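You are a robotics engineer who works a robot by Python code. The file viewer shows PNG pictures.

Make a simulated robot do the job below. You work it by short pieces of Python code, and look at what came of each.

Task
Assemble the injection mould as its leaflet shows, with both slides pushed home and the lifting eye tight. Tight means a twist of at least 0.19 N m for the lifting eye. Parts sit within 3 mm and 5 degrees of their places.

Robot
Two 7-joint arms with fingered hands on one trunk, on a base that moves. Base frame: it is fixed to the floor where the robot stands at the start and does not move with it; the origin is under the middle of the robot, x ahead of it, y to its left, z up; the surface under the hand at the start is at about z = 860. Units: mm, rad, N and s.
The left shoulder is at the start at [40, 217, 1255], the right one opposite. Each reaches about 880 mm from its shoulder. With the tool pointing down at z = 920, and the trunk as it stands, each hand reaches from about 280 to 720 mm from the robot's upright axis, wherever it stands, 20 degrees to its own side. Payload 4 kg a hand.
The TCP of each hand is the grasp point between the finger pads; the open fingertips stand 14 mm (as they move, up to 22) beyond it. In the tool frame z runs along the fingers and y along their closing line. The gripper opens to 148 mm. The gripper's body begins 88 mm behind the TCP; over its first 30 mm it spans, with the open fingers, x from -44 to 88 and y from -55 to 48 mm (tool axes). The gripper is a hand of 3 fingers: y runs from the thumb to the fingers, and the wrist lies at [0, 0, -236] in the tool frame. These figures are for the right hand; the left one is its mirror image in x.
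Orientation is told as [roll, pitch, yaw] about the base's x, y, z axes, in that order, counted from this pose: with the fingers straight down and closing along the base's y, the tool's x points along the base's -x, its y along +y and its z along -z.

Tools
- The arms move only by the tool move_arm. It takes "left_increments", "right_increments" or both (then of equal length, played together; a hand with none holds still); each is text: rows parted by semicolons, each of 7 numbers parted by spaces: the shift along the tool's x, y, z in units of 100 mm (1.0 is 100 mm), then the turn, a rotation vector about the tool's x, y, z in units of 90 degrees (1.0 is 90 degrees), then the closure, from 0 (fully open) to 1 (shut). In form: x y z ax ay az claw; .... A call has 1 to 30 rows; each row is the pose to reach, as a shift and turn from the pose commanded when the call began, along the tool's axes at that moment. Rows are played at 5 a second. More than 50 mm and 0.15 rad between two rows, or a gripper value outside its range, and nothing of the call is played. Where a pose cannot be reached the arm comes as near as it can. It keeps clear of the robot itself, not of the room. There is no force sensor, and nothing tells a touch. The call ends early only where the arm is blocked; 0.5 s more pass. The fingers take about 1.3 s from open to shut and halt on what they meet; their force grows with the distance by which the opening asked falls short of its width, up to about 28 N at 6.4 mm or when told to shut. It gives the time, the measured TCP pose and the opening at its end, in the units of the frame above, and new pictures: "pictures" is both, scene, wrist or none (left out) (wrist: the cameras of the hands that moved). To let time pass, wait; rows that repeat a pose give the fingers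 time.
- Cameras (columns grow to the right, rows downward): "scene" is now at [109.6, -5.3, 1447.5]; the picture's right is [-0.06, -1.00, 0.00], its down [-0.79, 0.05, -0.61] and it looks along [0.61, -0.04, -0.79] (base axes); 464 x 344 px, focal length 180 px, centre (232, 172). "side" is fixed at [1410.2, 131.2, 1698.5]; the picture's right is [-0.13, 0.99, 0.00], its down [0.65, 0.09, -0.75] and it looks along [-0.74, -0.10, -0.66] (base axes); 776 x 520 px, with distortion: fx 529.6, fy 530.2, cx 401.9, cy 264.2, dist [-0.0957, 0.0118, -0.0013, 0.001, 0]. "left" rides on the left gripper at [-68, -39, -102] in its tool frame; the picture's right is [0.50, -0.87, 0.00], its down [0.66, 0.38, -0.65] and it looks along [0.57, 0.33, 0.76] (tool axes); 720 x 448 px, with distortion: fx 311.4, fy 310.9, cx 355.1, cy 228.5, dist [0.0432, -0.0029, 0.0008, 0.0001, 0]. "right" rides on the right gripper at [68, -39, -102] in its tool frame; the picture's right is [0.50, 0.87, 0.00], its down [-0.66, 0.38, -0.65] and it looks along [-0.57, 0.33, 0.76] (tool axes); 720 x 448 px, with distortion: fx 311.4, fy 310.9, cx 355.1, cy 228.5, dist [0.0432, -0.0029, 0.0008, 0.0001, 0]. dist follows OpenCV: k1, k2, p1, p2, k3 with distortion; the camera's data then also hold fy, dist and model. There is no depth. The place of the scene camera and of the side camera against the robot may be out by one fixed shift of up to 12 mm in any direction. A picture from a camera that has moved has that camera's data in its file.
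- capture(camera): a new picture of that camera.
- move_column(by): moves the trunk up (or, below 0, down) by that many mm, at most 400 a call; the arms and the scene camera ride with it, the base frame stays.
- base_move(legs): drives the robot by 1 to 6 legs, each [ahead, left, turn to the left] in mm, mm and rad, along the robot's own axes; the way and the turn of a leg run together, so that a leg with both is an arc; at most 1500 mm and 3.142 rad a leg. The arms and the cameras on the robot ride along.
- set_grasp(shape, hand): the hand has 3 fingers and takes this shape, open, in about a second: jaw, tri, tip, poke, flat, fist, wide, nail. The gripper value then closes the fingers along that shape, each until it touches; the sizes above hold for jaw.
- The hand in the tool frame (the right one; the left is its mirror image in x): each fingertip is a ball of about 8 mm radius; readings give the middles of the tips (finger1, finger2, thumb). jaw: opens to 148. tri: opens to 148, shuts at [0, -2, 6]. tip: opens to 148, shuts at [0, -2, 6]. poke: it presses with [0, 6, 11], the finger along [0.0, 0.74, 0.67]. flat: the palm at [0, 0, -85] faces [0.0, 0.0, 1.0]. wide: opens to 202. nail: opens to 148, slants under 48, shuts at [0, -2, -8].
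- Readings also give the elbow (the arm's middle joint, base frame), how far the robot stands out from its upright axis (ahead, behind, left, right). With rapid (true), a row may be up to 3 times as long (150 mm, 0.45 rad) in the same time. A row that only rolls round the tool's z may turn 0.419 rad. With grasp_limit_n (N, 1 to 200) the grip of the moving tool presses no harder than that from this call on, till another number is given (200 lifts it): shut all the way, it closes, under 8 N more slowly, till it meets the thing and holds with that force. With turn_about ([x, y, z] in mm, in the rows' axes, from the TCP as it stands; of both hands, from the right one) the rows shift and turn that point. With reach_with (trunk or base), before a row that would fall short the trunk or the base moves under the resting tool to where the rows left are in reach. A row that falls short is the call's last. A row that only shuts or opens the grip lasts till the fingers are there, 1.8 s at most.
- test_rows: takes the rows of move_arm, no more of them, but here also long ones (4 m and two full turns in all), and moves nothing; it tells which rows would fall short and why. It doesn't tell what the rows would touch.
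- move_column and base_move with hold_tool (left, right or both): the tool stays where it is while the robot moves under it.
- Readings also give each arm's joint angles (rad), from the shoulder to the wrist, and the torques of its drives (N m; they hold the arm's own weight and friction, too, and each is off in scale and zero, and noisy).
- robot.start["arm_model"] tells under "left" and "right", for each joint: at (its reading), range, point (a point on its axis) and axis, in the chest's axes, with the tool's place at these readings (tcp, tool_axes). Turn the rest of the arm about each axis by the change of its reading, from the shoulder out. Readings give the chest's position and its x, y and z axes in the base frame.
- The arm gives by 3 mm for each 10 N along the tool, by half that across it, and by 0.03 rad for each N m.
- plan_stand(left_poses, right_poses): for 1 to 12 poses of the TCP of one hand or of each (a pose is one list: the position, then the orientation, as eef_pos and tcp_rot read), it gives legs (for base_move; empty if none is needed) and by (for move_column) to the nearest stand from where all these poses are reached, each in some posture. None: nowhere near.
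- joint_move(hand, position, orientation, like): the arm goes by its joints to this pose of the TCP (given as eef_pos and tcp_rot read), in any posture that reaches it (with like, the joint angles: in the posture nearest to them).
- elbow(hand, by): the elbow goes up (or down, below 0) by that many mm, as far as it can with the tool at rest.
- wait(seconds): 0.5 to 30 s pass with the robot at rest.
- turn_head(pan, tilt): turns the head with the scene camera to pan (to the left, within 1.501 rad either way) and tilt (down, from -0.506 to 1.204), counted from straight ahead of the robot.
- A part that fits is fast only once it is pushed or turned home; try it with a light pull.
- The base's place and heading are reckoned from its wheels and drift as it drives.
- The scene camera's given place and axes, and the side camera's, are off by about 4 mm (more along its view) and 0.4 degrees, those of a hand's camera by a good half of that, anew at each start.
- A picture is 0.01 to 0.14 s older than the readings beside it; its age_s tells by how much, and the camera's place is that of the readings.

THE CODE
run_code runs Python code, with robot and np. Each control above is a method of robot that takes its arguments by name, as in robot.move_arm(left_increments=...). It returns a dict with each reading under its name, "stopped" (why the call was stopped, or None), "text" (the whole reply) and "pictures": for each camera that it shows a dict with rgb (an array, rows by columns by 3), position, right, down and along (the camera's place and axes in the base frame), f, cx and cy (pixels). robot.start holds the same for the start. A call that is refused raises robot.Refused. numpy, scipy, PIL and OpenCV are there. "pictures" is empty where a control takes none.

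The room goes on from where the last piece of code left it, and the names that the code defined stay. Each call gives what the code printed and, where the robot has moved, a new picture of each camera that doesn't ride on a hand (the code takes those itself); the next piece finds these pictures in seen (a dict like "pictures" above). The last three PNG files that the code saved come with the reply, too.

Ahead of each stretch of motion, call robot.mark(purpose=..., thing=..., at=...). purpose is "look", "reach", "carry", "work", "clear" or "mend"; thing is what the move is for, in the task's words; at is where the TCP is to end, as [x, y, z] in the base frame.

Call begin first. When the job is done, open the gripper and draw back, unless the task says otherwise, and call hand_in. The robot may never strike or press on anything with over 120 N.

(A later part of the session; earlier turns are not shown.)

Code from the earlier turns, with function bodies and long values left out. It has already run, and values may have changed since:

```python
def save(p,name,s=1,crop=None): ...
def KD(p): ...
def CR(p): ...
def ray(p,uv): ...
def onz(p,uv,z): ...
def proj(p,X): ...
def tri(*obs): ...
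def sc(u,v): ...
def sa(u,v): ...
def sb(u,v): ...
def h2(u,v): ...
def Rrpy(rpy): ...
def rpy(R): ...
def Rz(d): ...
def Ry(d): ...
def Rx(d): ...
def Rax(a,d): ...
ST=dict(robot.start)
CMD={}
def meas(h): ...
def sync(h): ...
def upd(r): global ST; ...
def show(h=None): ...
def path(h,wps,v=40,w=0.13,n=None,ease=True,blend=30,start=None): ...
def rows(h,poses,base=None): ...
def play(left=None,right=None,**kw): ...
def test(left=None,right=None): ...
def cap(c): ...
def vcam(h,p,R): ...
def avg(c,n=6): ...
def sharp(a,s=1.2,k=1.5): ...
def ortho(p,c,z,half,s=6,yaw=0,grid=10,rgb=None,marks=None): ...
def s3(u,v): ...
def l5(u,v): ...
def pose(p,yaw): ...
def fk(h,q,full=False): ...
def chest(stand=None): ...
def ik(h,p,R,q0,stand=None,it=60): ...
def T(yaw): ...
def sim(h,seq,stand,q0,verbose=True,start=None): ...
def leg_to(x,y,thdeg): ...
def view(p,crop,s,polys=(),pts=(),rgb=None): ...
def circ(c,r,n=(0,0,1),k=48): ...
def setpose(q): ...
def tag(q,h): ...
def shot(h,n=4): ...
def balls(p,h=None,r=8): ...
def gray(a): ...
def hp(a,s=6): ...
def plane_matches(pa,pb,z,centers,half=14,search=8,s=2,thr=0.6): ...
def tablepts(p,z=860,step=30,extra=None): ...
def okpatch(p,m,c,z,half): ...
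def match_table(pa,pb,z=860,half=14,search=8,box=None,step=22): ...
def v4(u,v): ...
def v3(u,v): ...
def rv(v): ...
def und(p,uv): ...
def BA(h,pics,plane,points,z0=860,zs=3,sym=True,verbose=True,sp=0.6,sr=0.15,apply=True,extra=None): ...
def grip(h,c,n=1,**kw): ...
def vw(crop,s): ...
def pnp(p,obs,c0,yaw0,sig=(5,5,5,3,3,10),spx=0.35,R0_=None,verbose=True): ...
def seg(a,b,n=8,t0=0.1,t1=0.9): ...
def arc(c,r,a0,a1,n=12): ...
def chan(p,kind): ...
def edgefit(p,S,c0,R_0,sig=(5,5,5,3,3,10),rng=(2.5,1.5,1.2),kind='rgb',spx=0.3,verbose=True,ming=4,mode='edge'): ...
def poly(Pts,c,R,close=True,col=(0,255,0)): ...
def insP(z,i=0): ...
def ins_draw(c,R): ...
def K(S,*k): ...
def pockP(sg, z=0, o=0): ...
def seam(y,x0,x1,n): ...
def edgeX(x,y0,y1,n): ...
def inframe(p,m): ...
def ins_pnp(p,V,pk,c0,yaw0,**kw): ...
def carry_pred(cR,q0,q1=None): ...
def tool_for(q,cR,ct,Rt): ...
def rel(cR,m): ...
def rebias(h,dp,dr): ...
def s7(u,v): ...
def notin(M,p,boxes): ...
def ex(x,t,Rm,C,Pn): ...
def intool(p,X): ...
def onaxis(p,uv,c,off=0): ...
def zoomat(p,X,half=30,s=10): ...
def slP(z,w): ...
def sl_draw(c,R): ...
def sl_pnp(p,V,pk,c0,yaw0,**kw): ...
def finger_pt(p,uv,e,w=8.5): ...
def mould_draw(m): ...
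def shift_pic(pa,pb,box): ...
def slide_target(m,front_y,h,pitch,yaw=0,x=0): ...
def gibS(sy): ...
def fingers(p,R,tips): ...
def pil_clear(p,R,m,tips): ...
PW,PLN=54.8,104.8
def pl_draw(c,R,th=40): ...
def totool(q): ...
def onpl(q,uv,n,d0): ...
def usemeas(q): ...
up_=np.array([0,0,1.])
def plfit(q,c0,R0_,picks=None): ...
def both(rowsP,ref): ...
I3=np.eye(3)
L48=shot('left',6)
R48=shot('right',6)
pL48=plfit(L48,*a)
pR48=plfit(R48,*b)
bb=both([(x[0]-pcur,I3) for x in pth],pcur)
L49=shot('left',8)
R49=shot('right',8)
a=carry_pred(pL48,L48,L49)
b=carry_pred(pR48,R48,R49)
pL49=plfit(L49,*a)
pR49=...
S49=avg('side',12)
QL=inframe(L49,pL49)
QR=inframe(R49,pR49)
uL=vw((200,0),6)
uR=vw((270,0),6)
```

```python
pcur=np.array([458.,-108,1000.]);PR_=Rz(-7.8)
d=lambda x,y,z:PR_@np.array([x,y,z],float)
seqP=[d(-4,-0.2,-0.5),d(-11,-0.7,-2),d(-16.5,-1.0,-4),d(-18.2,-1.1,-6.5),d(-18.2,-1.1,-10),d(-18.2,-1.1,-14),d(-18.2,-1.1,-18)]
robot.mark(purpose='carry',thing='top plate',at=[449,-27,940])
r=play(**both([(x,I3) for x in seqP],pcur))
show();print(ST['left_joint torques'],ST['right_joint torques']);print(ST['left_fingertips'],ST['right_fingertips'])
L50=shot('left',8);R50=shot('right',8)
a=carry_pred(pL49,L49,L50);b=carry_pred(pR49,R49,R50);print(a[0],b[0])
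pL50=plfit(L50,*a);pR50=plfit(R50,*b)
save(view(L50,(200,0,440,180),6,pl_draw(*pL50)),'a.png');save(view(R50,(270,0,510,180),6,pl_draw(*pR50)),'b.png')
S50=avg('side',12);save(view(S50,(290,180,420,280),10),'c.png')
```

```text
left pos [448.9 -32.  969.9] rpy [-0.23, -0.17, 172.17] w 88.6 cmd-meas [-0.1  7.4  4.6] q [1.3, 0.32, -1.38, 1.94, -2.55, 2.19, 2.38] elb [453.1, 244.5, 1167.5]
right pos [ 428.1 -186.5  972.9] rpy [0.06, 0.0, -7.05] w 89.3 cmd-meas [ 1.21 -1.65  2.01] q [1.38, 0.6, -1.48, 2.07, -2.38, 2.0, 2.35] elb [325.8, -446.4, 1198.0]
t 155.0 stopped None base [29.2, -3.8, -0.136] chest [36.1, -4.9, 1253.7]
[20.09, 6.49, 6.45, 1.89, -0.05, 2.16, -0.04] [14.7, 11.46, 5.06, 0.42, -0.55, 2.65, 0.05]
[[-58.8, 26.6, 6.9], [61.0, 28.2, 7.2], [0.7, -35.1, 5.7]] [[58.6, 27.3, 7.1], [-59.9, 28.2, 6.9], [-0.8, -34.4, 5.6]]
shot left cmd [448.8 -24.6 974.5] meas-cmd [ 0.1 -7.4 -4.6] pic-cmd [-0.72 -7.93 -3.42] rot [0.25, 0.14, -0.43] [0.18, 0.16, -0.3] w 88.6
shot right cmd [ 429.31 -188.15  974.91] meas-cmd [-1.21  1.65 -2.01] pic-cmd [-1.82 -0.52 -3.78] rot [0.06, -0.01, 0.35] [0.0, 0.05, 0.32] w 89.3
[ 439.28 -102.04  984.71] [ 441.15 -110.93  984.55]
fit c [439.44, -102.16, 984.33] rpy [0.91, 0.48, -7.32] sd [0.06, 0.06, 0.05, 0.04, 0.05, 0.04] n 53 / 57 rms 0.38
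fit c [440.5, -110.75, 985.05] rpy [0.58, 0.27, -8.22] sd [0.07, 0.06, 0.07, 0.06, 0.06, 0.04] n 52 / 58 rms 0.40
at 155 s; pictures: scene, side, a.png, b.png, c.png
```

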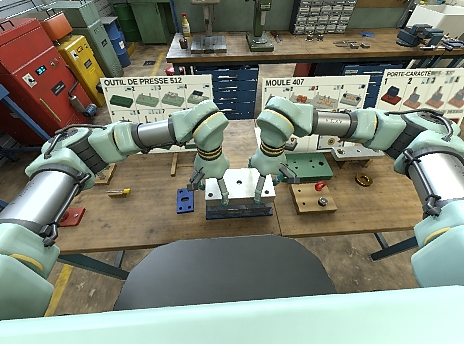

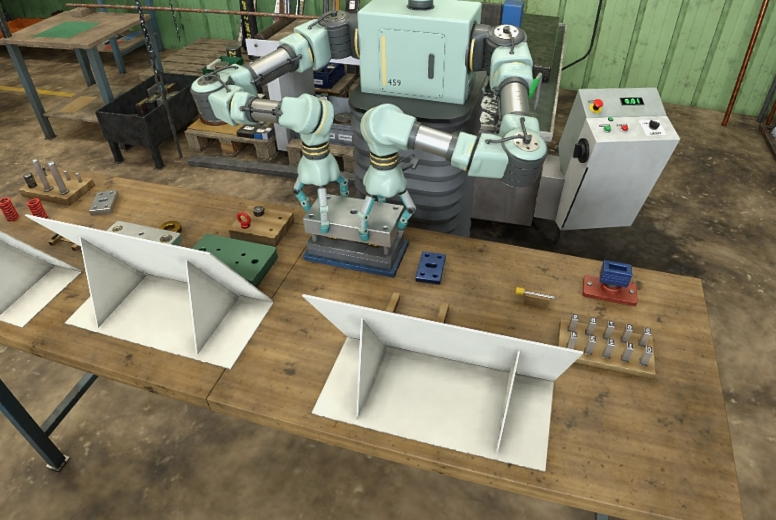

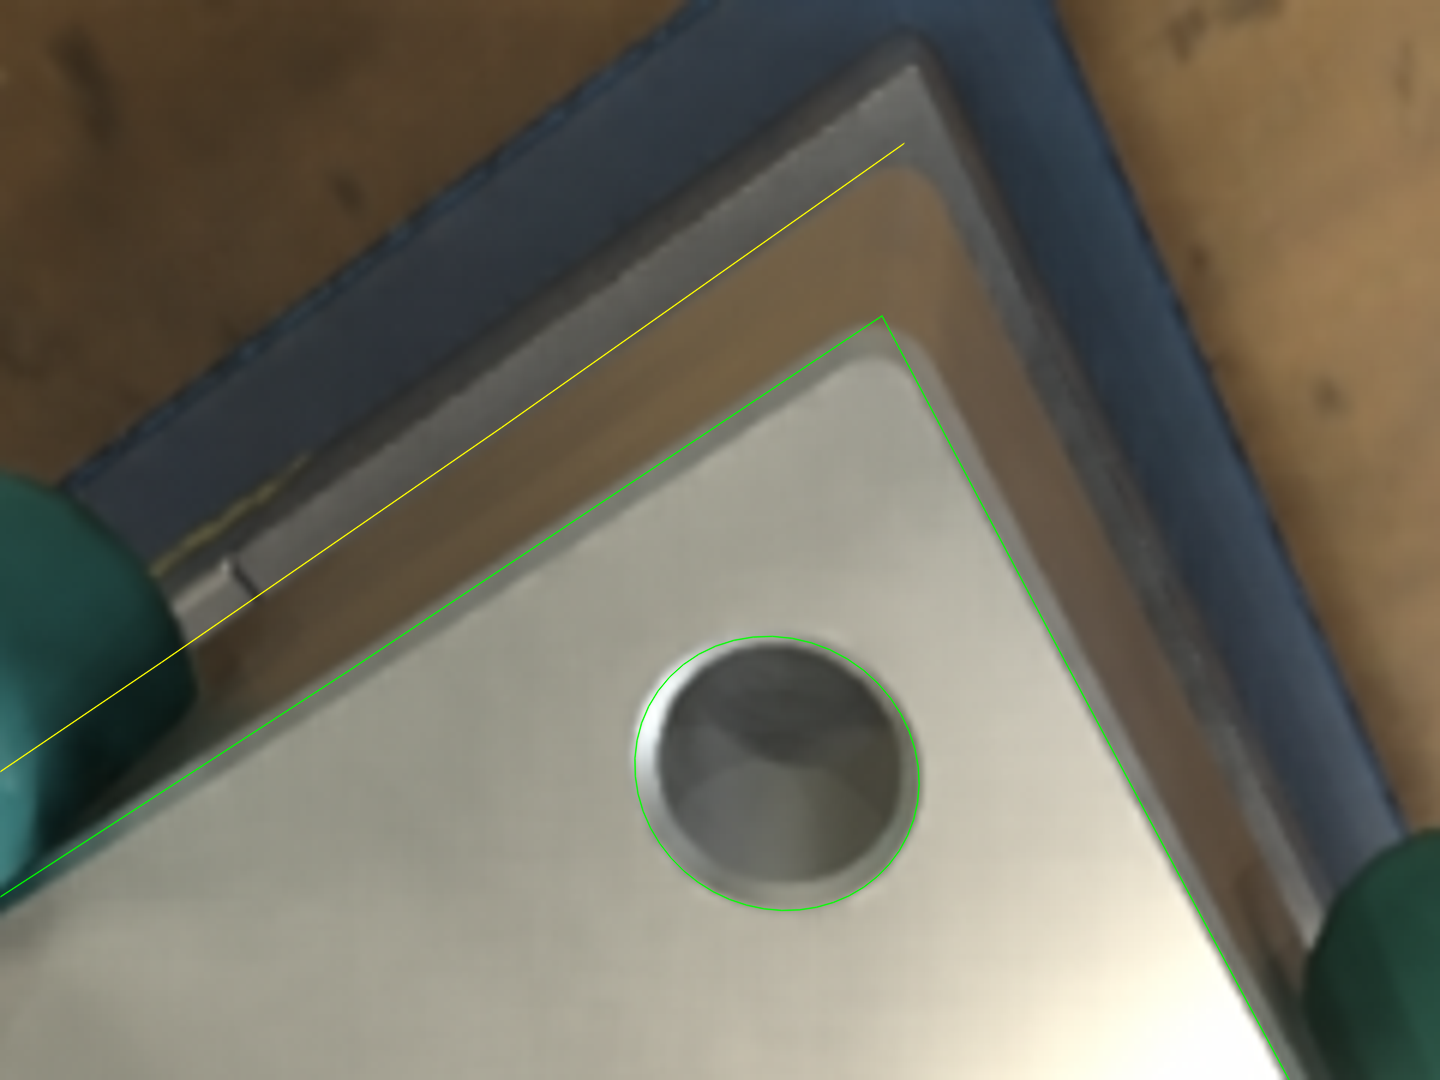

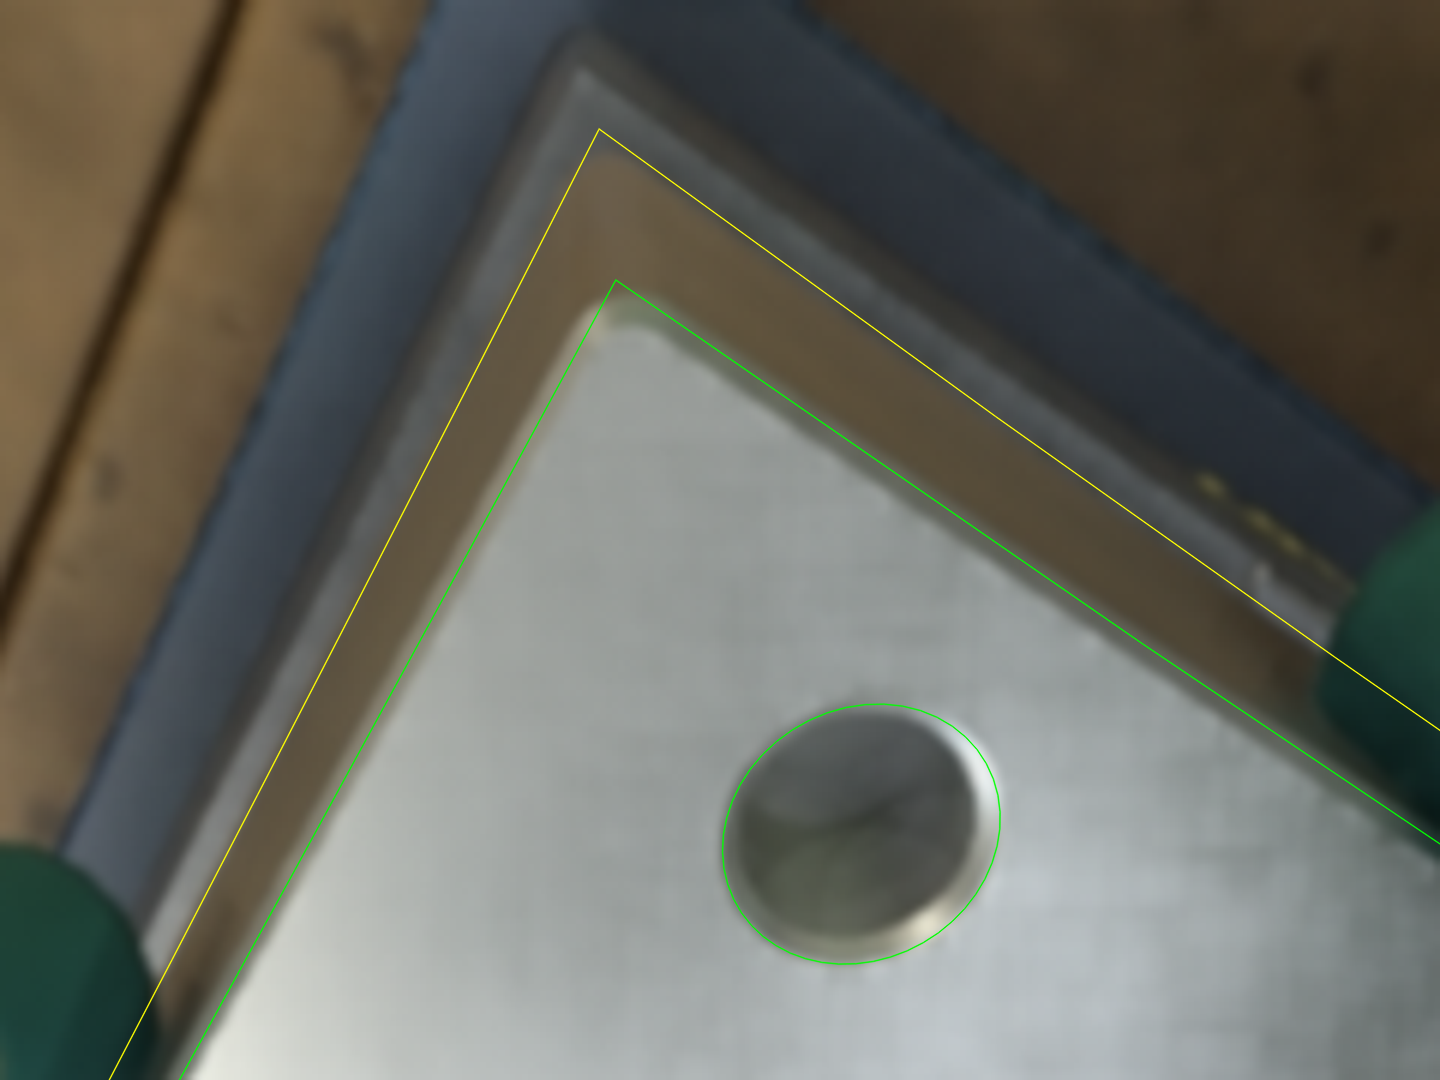

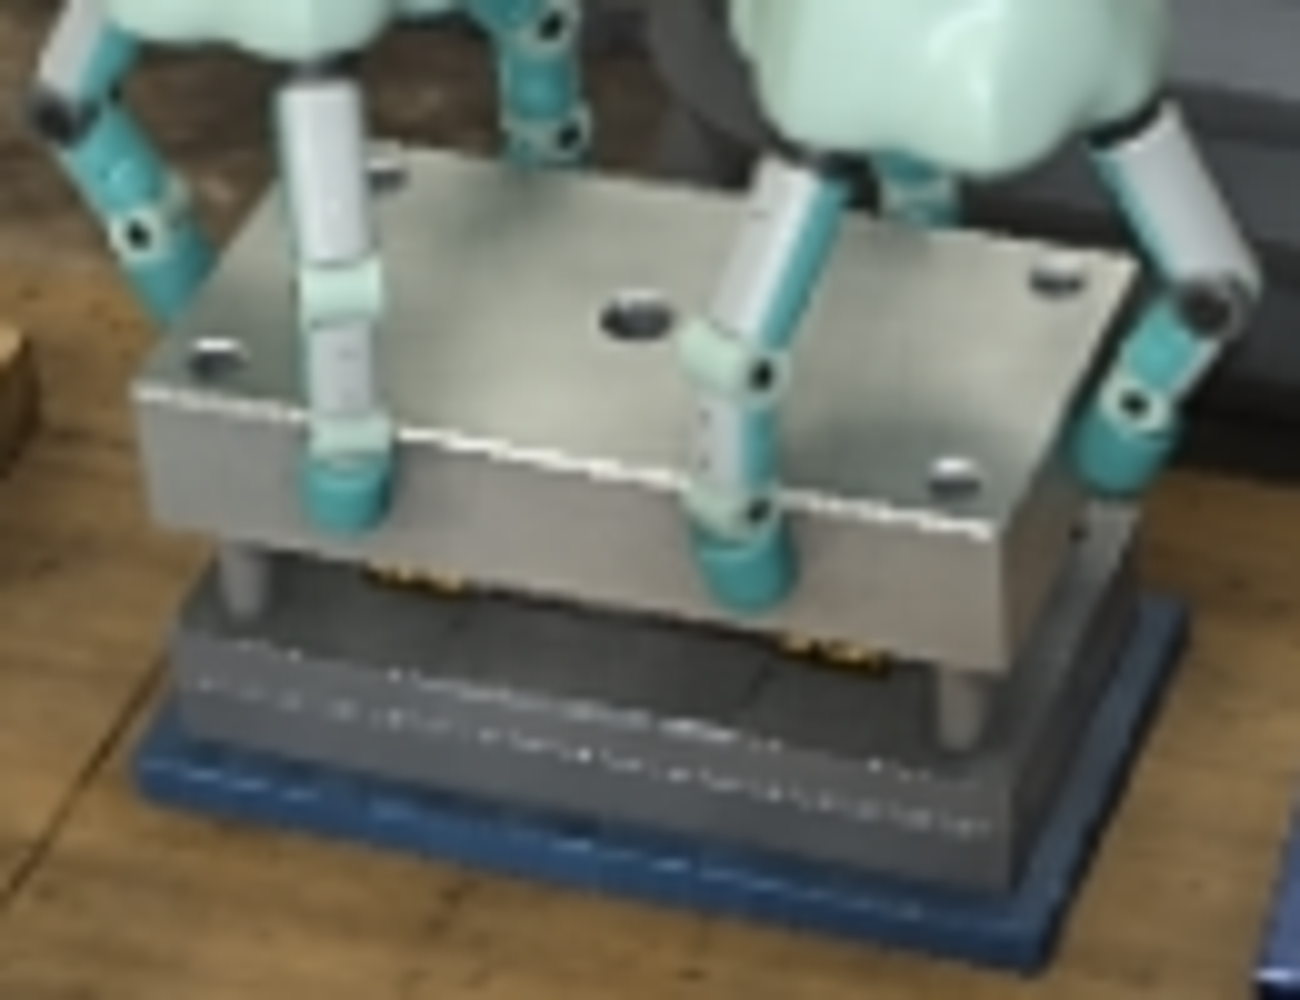

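```python
QL=inframe(L50,pL50);QR=inframe(R50,pR50)
print(onz(QL,uL(916,66),-72),onz(QR,uR(580,66),-72))
seqP=[d(0,0,-z) for z in(2,6,11,16,21,26,30,33)]
r=play(**both([(x,I3) for x in seqP],pcur))
show();print(ST['left_joint torques'],ST['right_joint torques']);print(ST['left_fingertips'],ST['right_fingertips'])
L51=shot('left',8);R51=shot('right',8)
a=carry_pred(pL50,L50,L51);b=carry_pred(pR50,R50,R51);print(a[0],b[0])
pL51=plfit(L51,*a);pR51=plfit(R51,*b)
save(view(L51,(200,0,440,180),6,pl_draw(*pL51)),'a.png');save(view(R51,(270,0,510,180),6,pl_draw(*pR51)),'b.png')
S51=avg('side',12);save(view(S51,(290,180,420,280),10),'c.png')
```

```text
[-54.43 104.74 -72.  ] [ -53.91 -105.14  -72.  ]
left pos [447.9 -32.2 939.6] rpy [-0.23, -0.17, 172.46] w 88.5 cmd-meas [0.9 7.6 1.9] q [1.24, 0.32, -1.41, 1.92, -2.59, 2.14, 2.39] elb [443.4, 245.0, 1142.3]
right pos [ 428.5 -186.2  941.9] rpy [0.06, 0.0, -7.05] w 89.2 cmd-meas [ 0.81 -1.95  0.01] q [1.32, 0.6, -1.5, 2.05, -2.43, 1.95, 2.36] elb [320.1, -447.2, 1180.1]
t 156.9 stopped None base [29.2, -3.9, -0.138] chest [35.7, -4.6, 1253.7]
[18.29, 6.11, 6.11, 2.12, 0.01, 1.92, -0.05] [13.05, 10.71, 4.61, 0.74, -0.52, 2.23, 0.04]
[[-58.3, 26.2, 7.5], [61.0, 28.2, 7.2], [0.7, -35.1, 5.7]] [[59.6, 28.1, 6.9], [-59.7, 26.9, 7.8], [-0.9, -34.2, 5.8]]
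shot left cmd [448.8 -24.6 941.5] meas-cmd [-0.9 -7.6 -1.9] pic-cmd [-0.12 -6.82 -2.64] rot [0.25, 0.14, -0.14] [0.11, 0.22, -0.17] w 88.5
shot right cmd [ 429.31 -188.15  941.91] meas-cmd [-0.81  1.95 -0.01] pic-cmd [-0.91 -0.57 -0.66] rot [0.06, -0.01, 0.35] [0.06, 0.14, 0.2] w 89.2
[ 439.44 -102.16  951.33] [ 440.5  -110.75  952.05]
fit c [439.67, -101.96, 952.07] rpy [0.25, 0.67, -7.13] sd [0.06, 0.06, 0.07, 0.05, 0.06, 0.04] n 50 / 57 rms 0.47
fit c [440.37, -110.45, 951.3] rpy [-0.35, 0.48, -8.15] sd [0.08, 0.06, 0.08, 0.06, 0.07, 0.05] n 55 / 58 rms 0.48
at 157 s; pictures: scene, side, a.png, b.png, c.png
```

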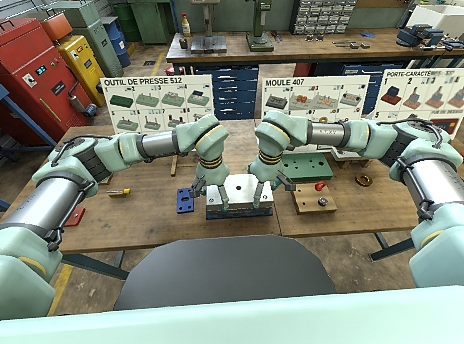

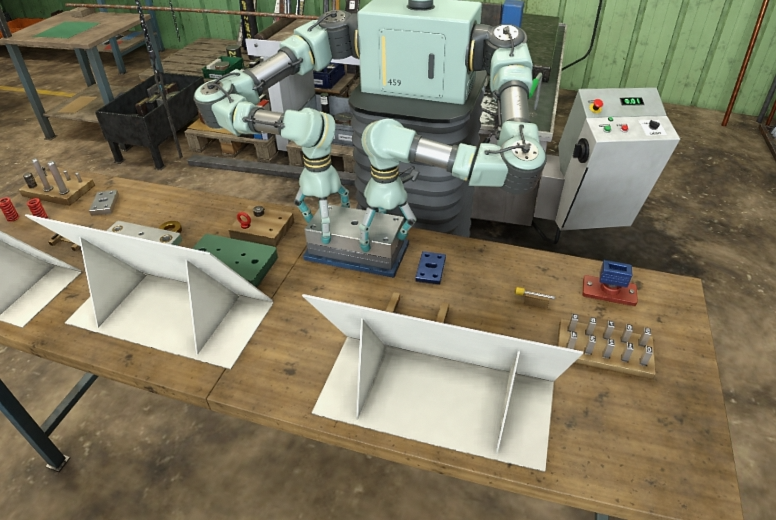

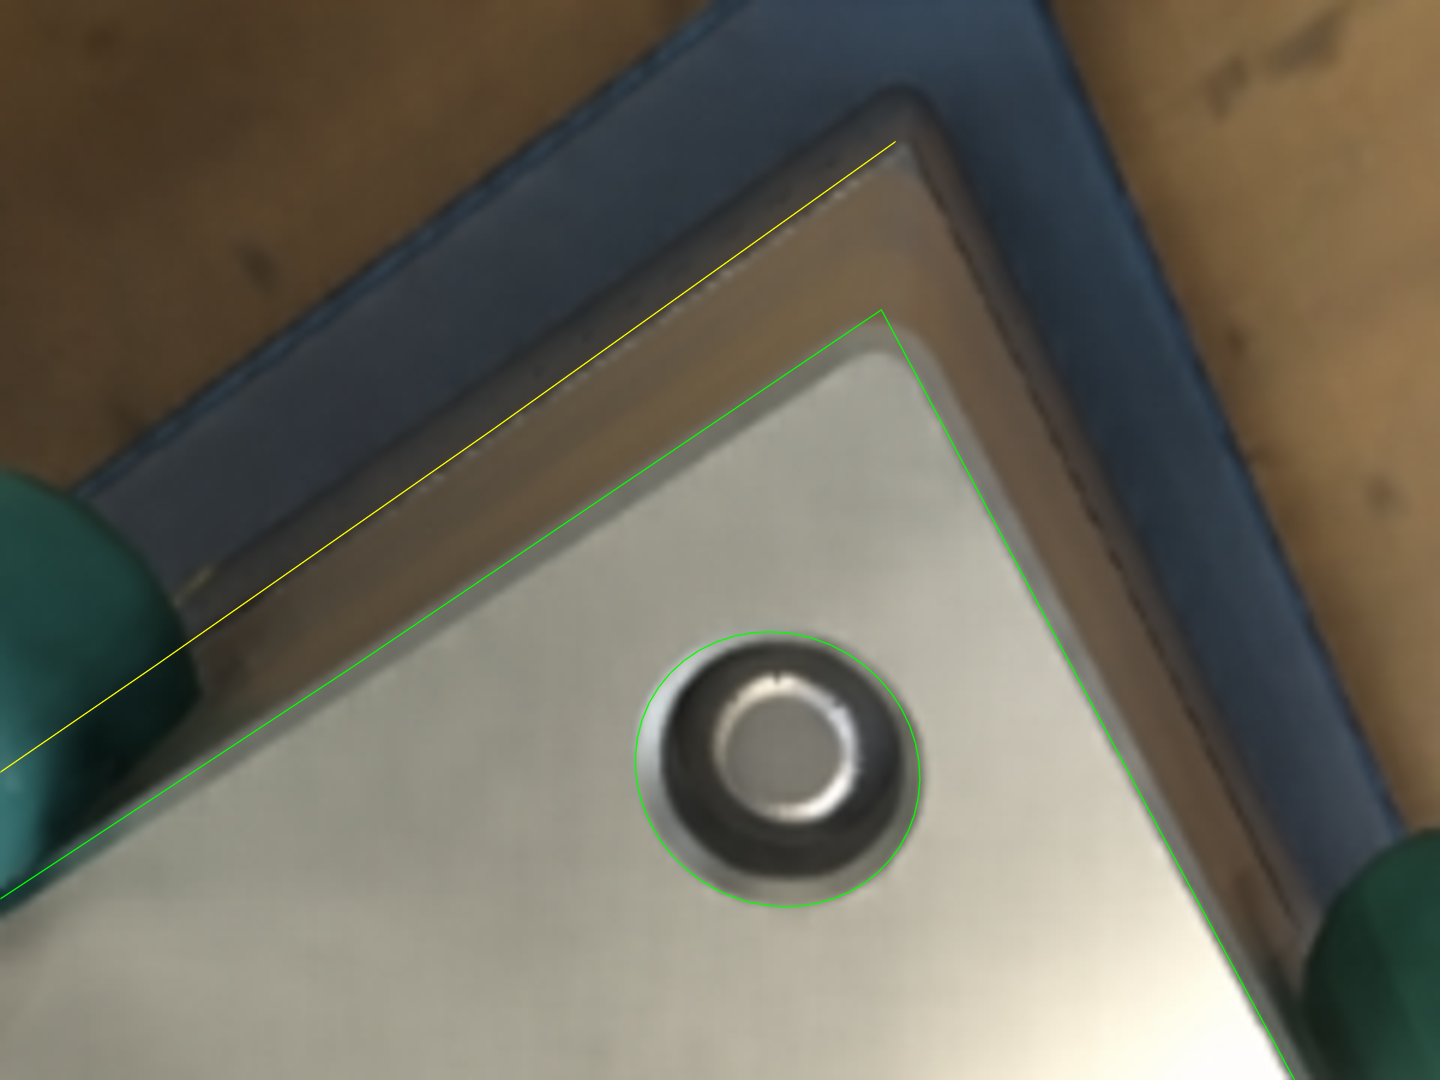

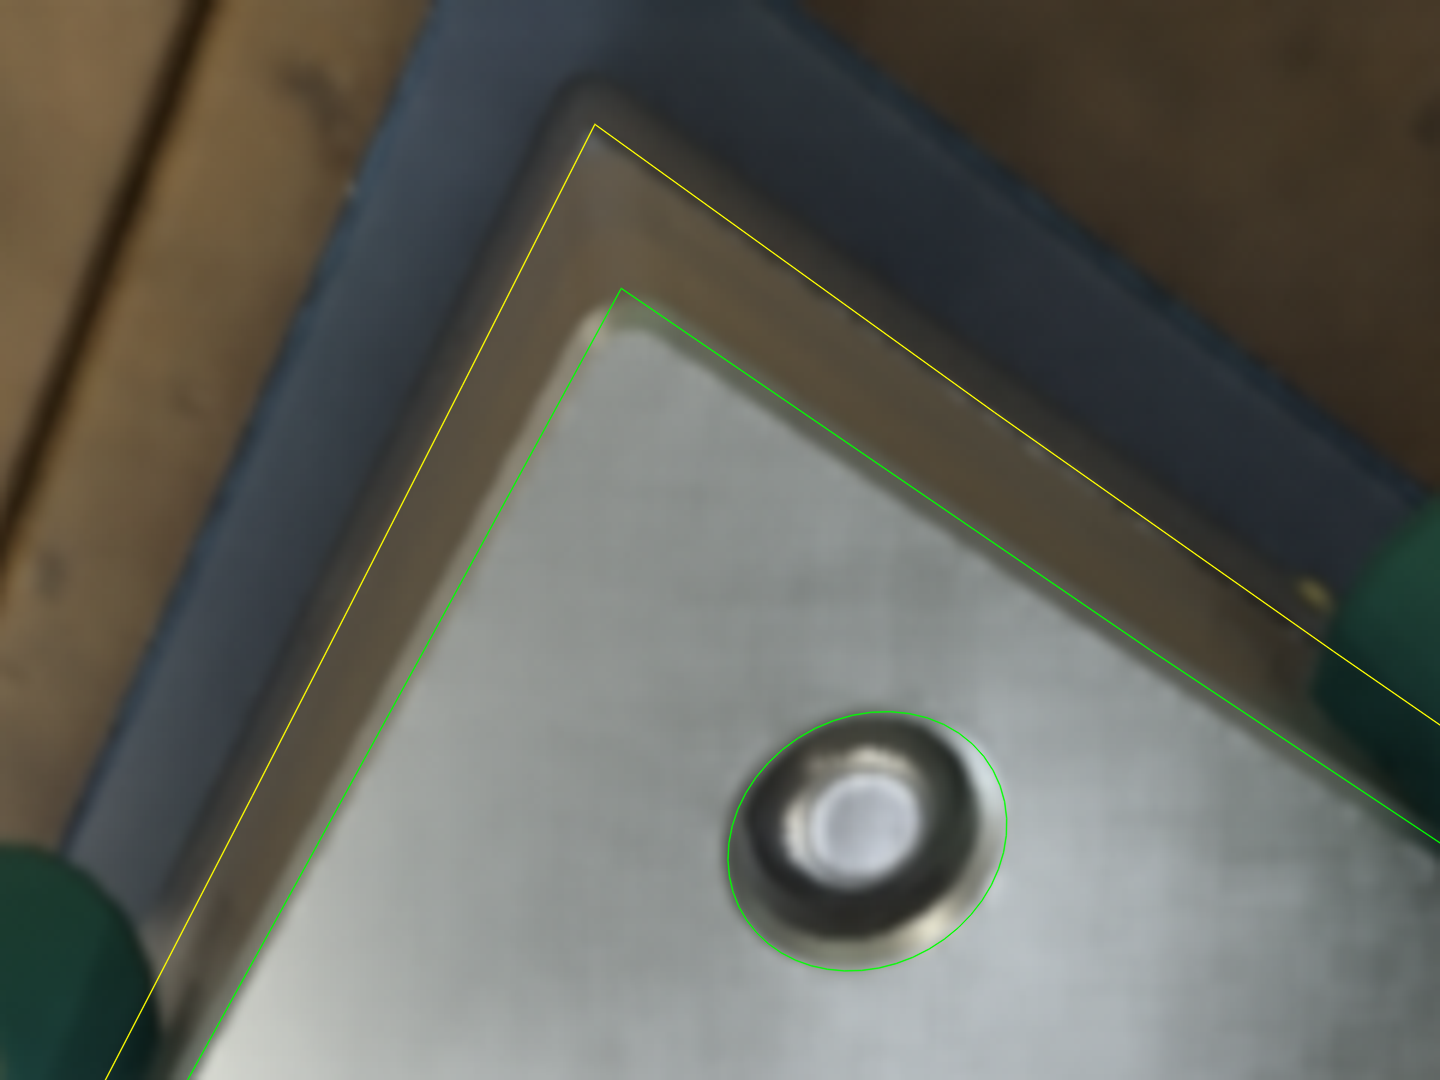

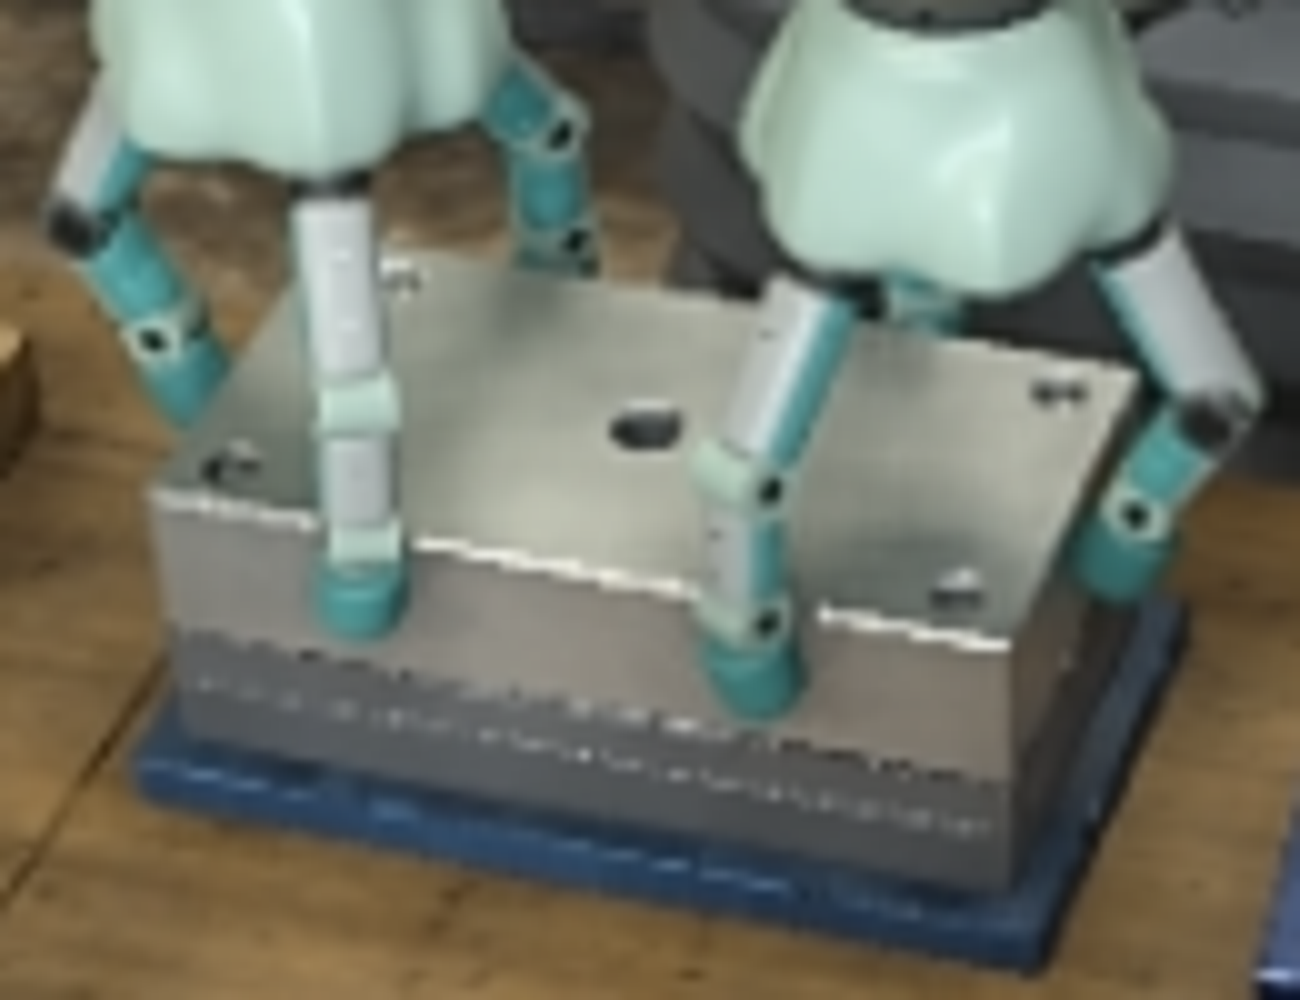

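```python
bb=both([(d(0,0,-3.5),I3)],pcur)
for h in bb: bb[h].append((bb[h][0][0],bb[h][0][1],0.0))
r=play(left=bb['left'][:1],right=bb['right'][:1])
print(ST['left_joint torques'],ST['right_joint torques'],ST['left_eef_pos'],ST['right_eef_pos'])
robot.mark(purpose='clear',thing='top plate',at=[429,-188,985])
r=play(left=bb['left'][1:],right=bb['right'][1:])
show()
L52=shot('left',8);R52=shot('right',8)
pL52=plfit(L52,np.array([439.5,-106.5,950.5]),Rz(-7.6));pR52=plfit(R52,np.array([439.5,-106.5,950.5]),Rz(-7.6))
save(view(L52,(0,0,720,448),2,pl_draw(*pL52)),'a.png');save(view(R52,(0,0,720,448),2,pl_draw(*pR52)),'b.png')
S52=avg('side',12);save(view(S52,(290,180,420,280),10),'c.png')
```

```text
[16.04, 6.24, 4.23, 1.13, -0.01, 1.77, -0.12] [11.55, 11.25, 3.58, 0.15, -0.58, 2.19, -0.04] [447.7, -32.4, 938.4] [429.4, -186.7, 940.4]
left pos [449. -28. 937.] rpy [-0.06, -0.17, 172.52] w 147.6 cmd-meas [-0.2  3.4  1. ] q [1.24, 0.34, -1.41, 1.92, -2.59, 2.13, 2.38] elb [442.5, 252.7, 1143.5]
right pos [ 430.4 -188.7  938.5] rpy [0.06, 0.0, -7.56] w 147.2 cmd-meas [-1.09  0.55 -0.09] q [1.32, 0.6, -1.5, 2.04, -2.43, 1.95, 2.35] elb [316.9, -446.2, 1179.4]
t 159.9 stopped None base [29.2, -3.8, -0.138] chest [34.6, -5.1, 1253.3]
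shot left cmd [448.8 -24.6 938. ] meas-cmd [ 0.2 -3.4 -1. ] pic-cmd [ 2.14 -2.44 -2.35] rot [0.08, 0.16, -0.08] [0.16, 0.19, 0.1] w 147.6
shot right cmd [ 429.31 -188.15  938.41] meas-cmd [ 1.09 -0.55  0.09] pic-cmd [ 1.03 -3.91  0.11] rot [0.06, -0.01, -0.16] [-0.0, 0.06, 0.02] w 147.2
fit c [438.32, -106.3, 950.83] rpy [-0.1, 0.18, -7.7] sd [0.07, 0.09, 0.08, 0.07, 0.07, 0.05] n 47 / 57 rms 0.30
fit c [438.57, -106.9, 950.4] rpy [-0.06, 0.17, -7.61] sd [0.07, 0.06, 0.08, 0.05, 0.08, 0.05] n 49 / 58 rms 0.36
at 160 s; pictures: scene, side, a.png, b.png, c.png
```

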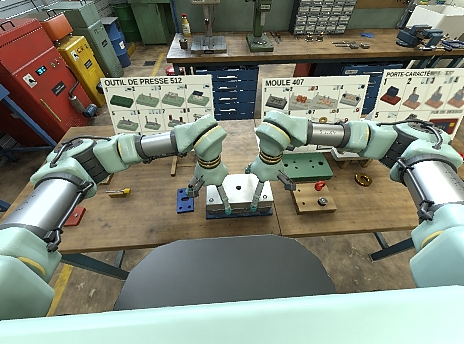

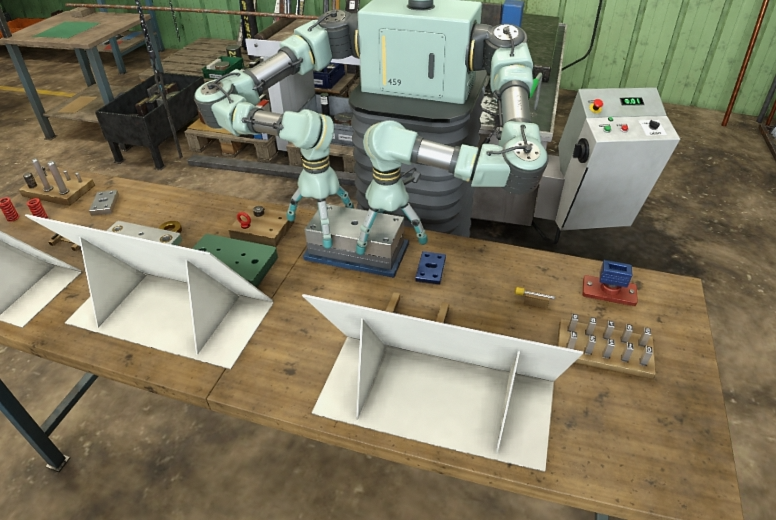

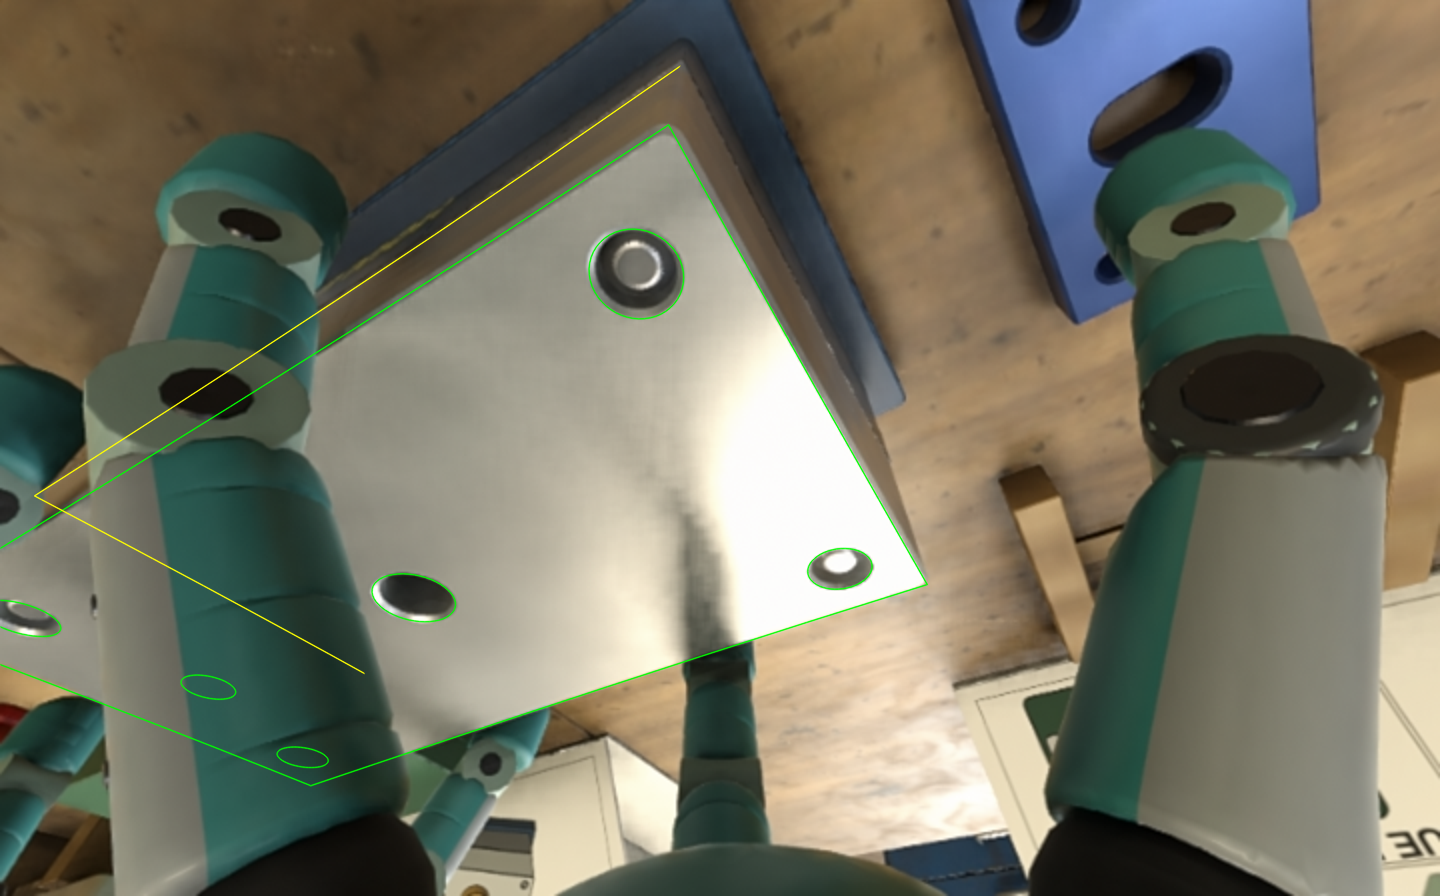

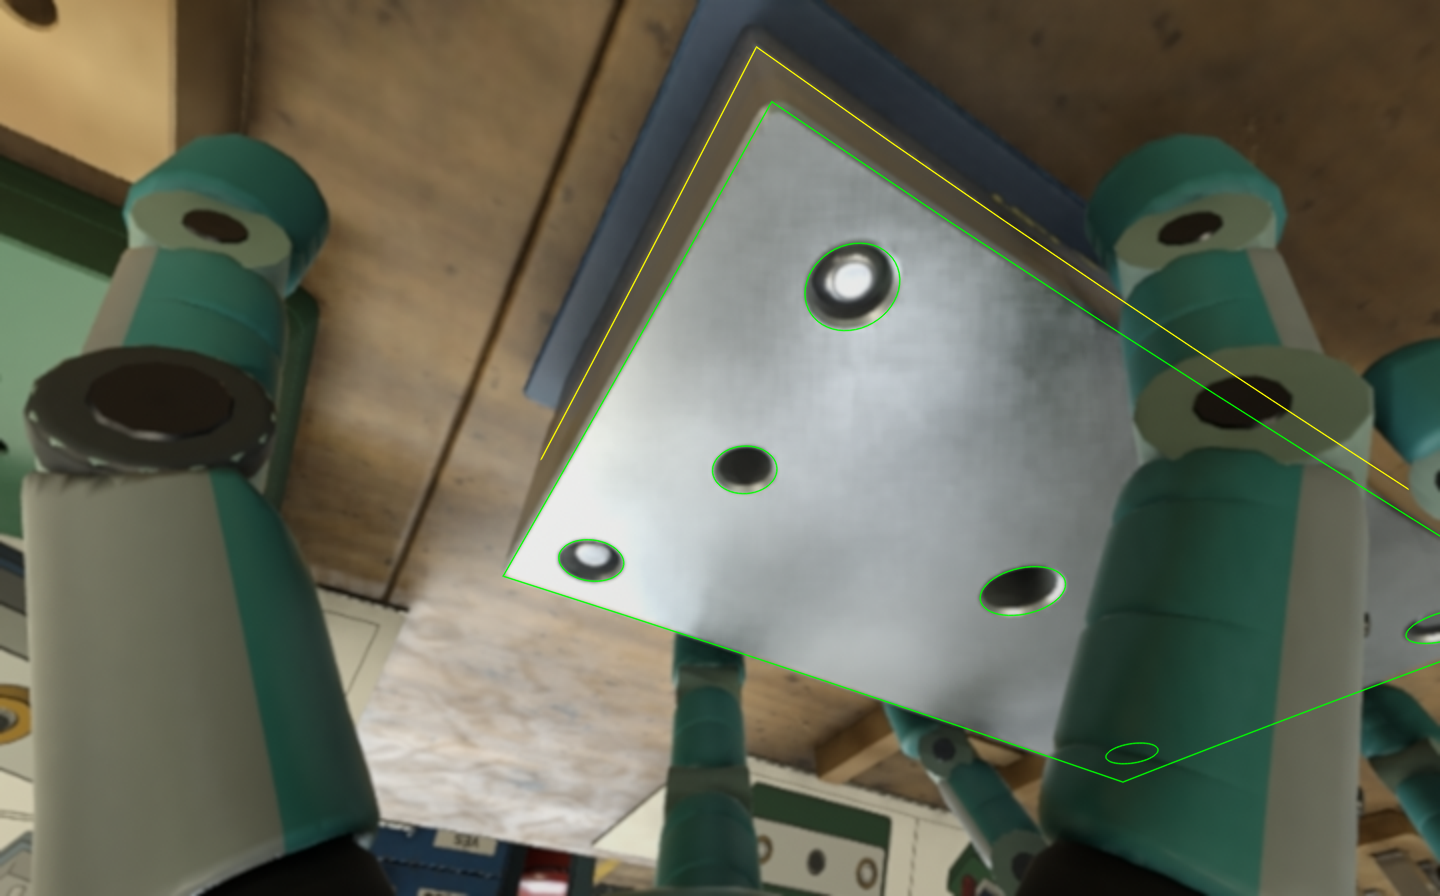

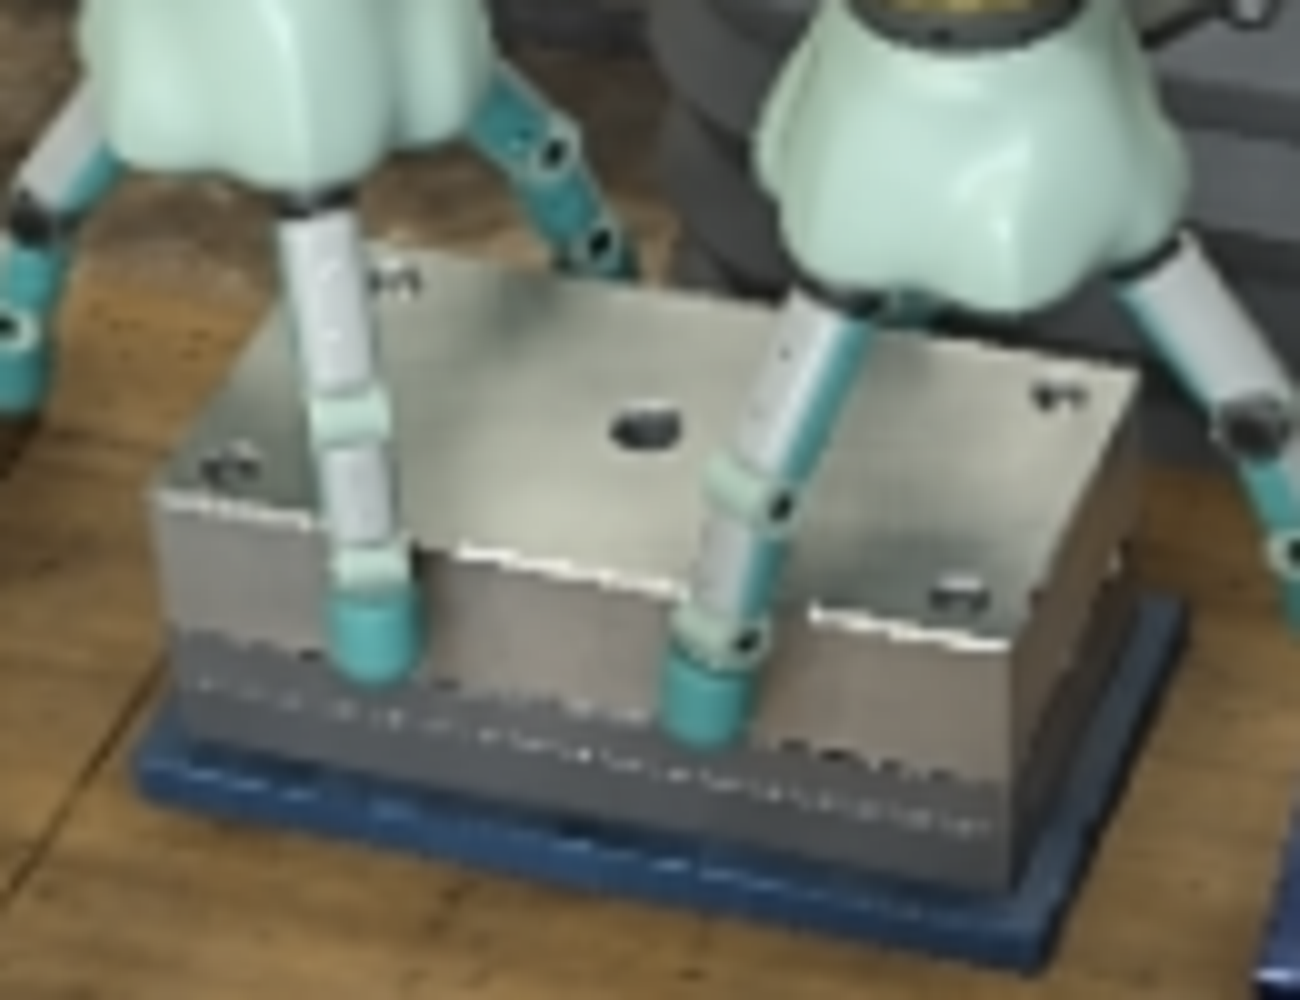

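```python
TP=(np.array([438.45,-106.6,950.5]),Rz(-7.65))
pl,Rl=CMD['left'];pr,Rr=CMD['right']
lp=path('left',[(pl+up_*48,Rl,0.0),(np.array([470,90,1010.]),T(135),0.0)],v=22,w=0.11,blend=14)
rp=path('right',[(pr+up_*48,Rr,0.0),(np.array([385,-305,992.]),T(3),0.35),(np.array([356,-385,958.]),T(10),0.66)],v=26,blend=18)
print(len(lp),len(rp));print(np.array([x[0] for x in rp[:5]]),np.array([x[0] for x in lp[:5]]))
test(left=lp+[lp[-1]]*(len(rp)-len(lp)),right=rp)
```

```text
11 13
[[ 429.31 -188.15  946.68]
 [ 429.31 -188.15  964.41]
 [ 427.41 -193.15  982.93]
 [ 420.36 -211.76  987.54]
 [ 411.99 -233.84  988.59]] [[448.8  -24.6  944.82]
 [448.8  -24.6  959.43]
 [448.94 -23.85 978.22]
 [450.81 -13.73 988.23]
 [453.95   3.24 991.83]]
every row is in reach
left fingertips at the last pose, as now bent (base frame): [[392.0, 109.0, 1003.0], [492.0, 8.0, 1003.0], [529.0, 145.0, 1003.0]]
right fingertips at the last pose, as now bent (base frame): [[280.0, -358.0, 952.0], [420.0, -335.0, 952.0], [371.0, -467.0, 952.0]]
at 160 s; pictures: scene, side
```

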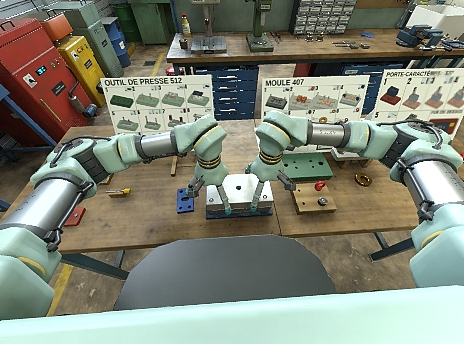

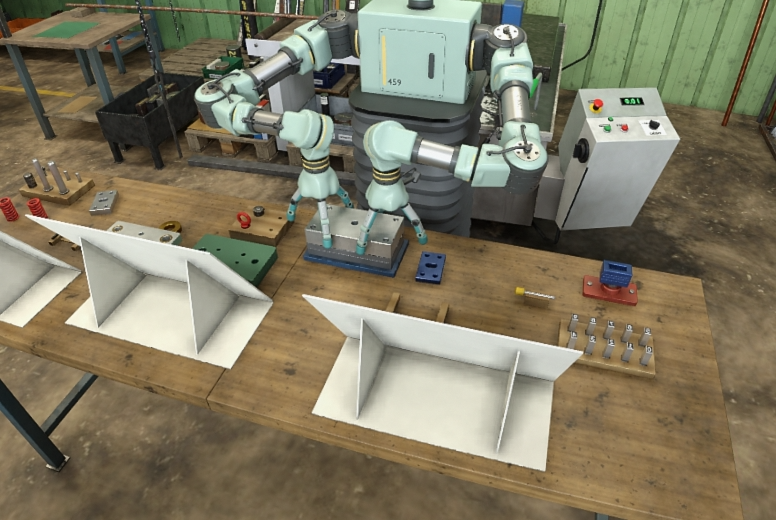

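```python
robot.mark(purpose='reach',thing='sprue bush',at=[356,-385,909])
r=play(left=lp,right=rp)
show()
L53=shot('left',8);R53=shot('right',8)
save(view(L53,(0,0,720,448),2,pl_draw(*TP)),'a.png');save(R53,'b.png',2)
S53=avg('side',12);save(view(S53,(140,150,420,280),5),'c.png')
```

```text
left pos [ 472.2   86.4 1009.7] rpy [0.11, -0.11, 134.82] w 147.6 cmd-meas [-2.2  3.6  0.3] q [1.45, 0.67, -1.44, 2.07, -2.31, 2.04, 1.63] elb [427.9, 361.1, 1222.1]
right pos [ 356.9 -386.4  957.4] rpy [0.0, 0.17, 10.14] w 48.9 cmd-meas [-0.9  1.4  0.6] q [1.38, 1.2, -1.56, 2.18, -2.28, 1.78, 1.69] elb [148.6, -574.1, 1229.6]
t 163.1 stopped None base [29.2, -3.9, -0.136] chest [33.8, -4.6, 1256.6]
shot left cmd [ 470.   90. 1010.] meas-cmd [ 2.2 -3.6 -0.3] pic-cmd [ 2.6  -3.32 -0.29] rot [0.0, 0.16, -0.18] [0.11, 0.11, -0.16] w 147.6
shot right cmd [ 356. -385.  958.] meas-cmd [ 0.9 -1.4 -0.6] pic-cmd [ 1.15 -4.51 -1.06] rot [-0.03, 0.17, 0.14] [-0.12, 0.06, 0.17] w 48.9
at 163 s; pictures: scene, side, a.png, b.png, c.png
```

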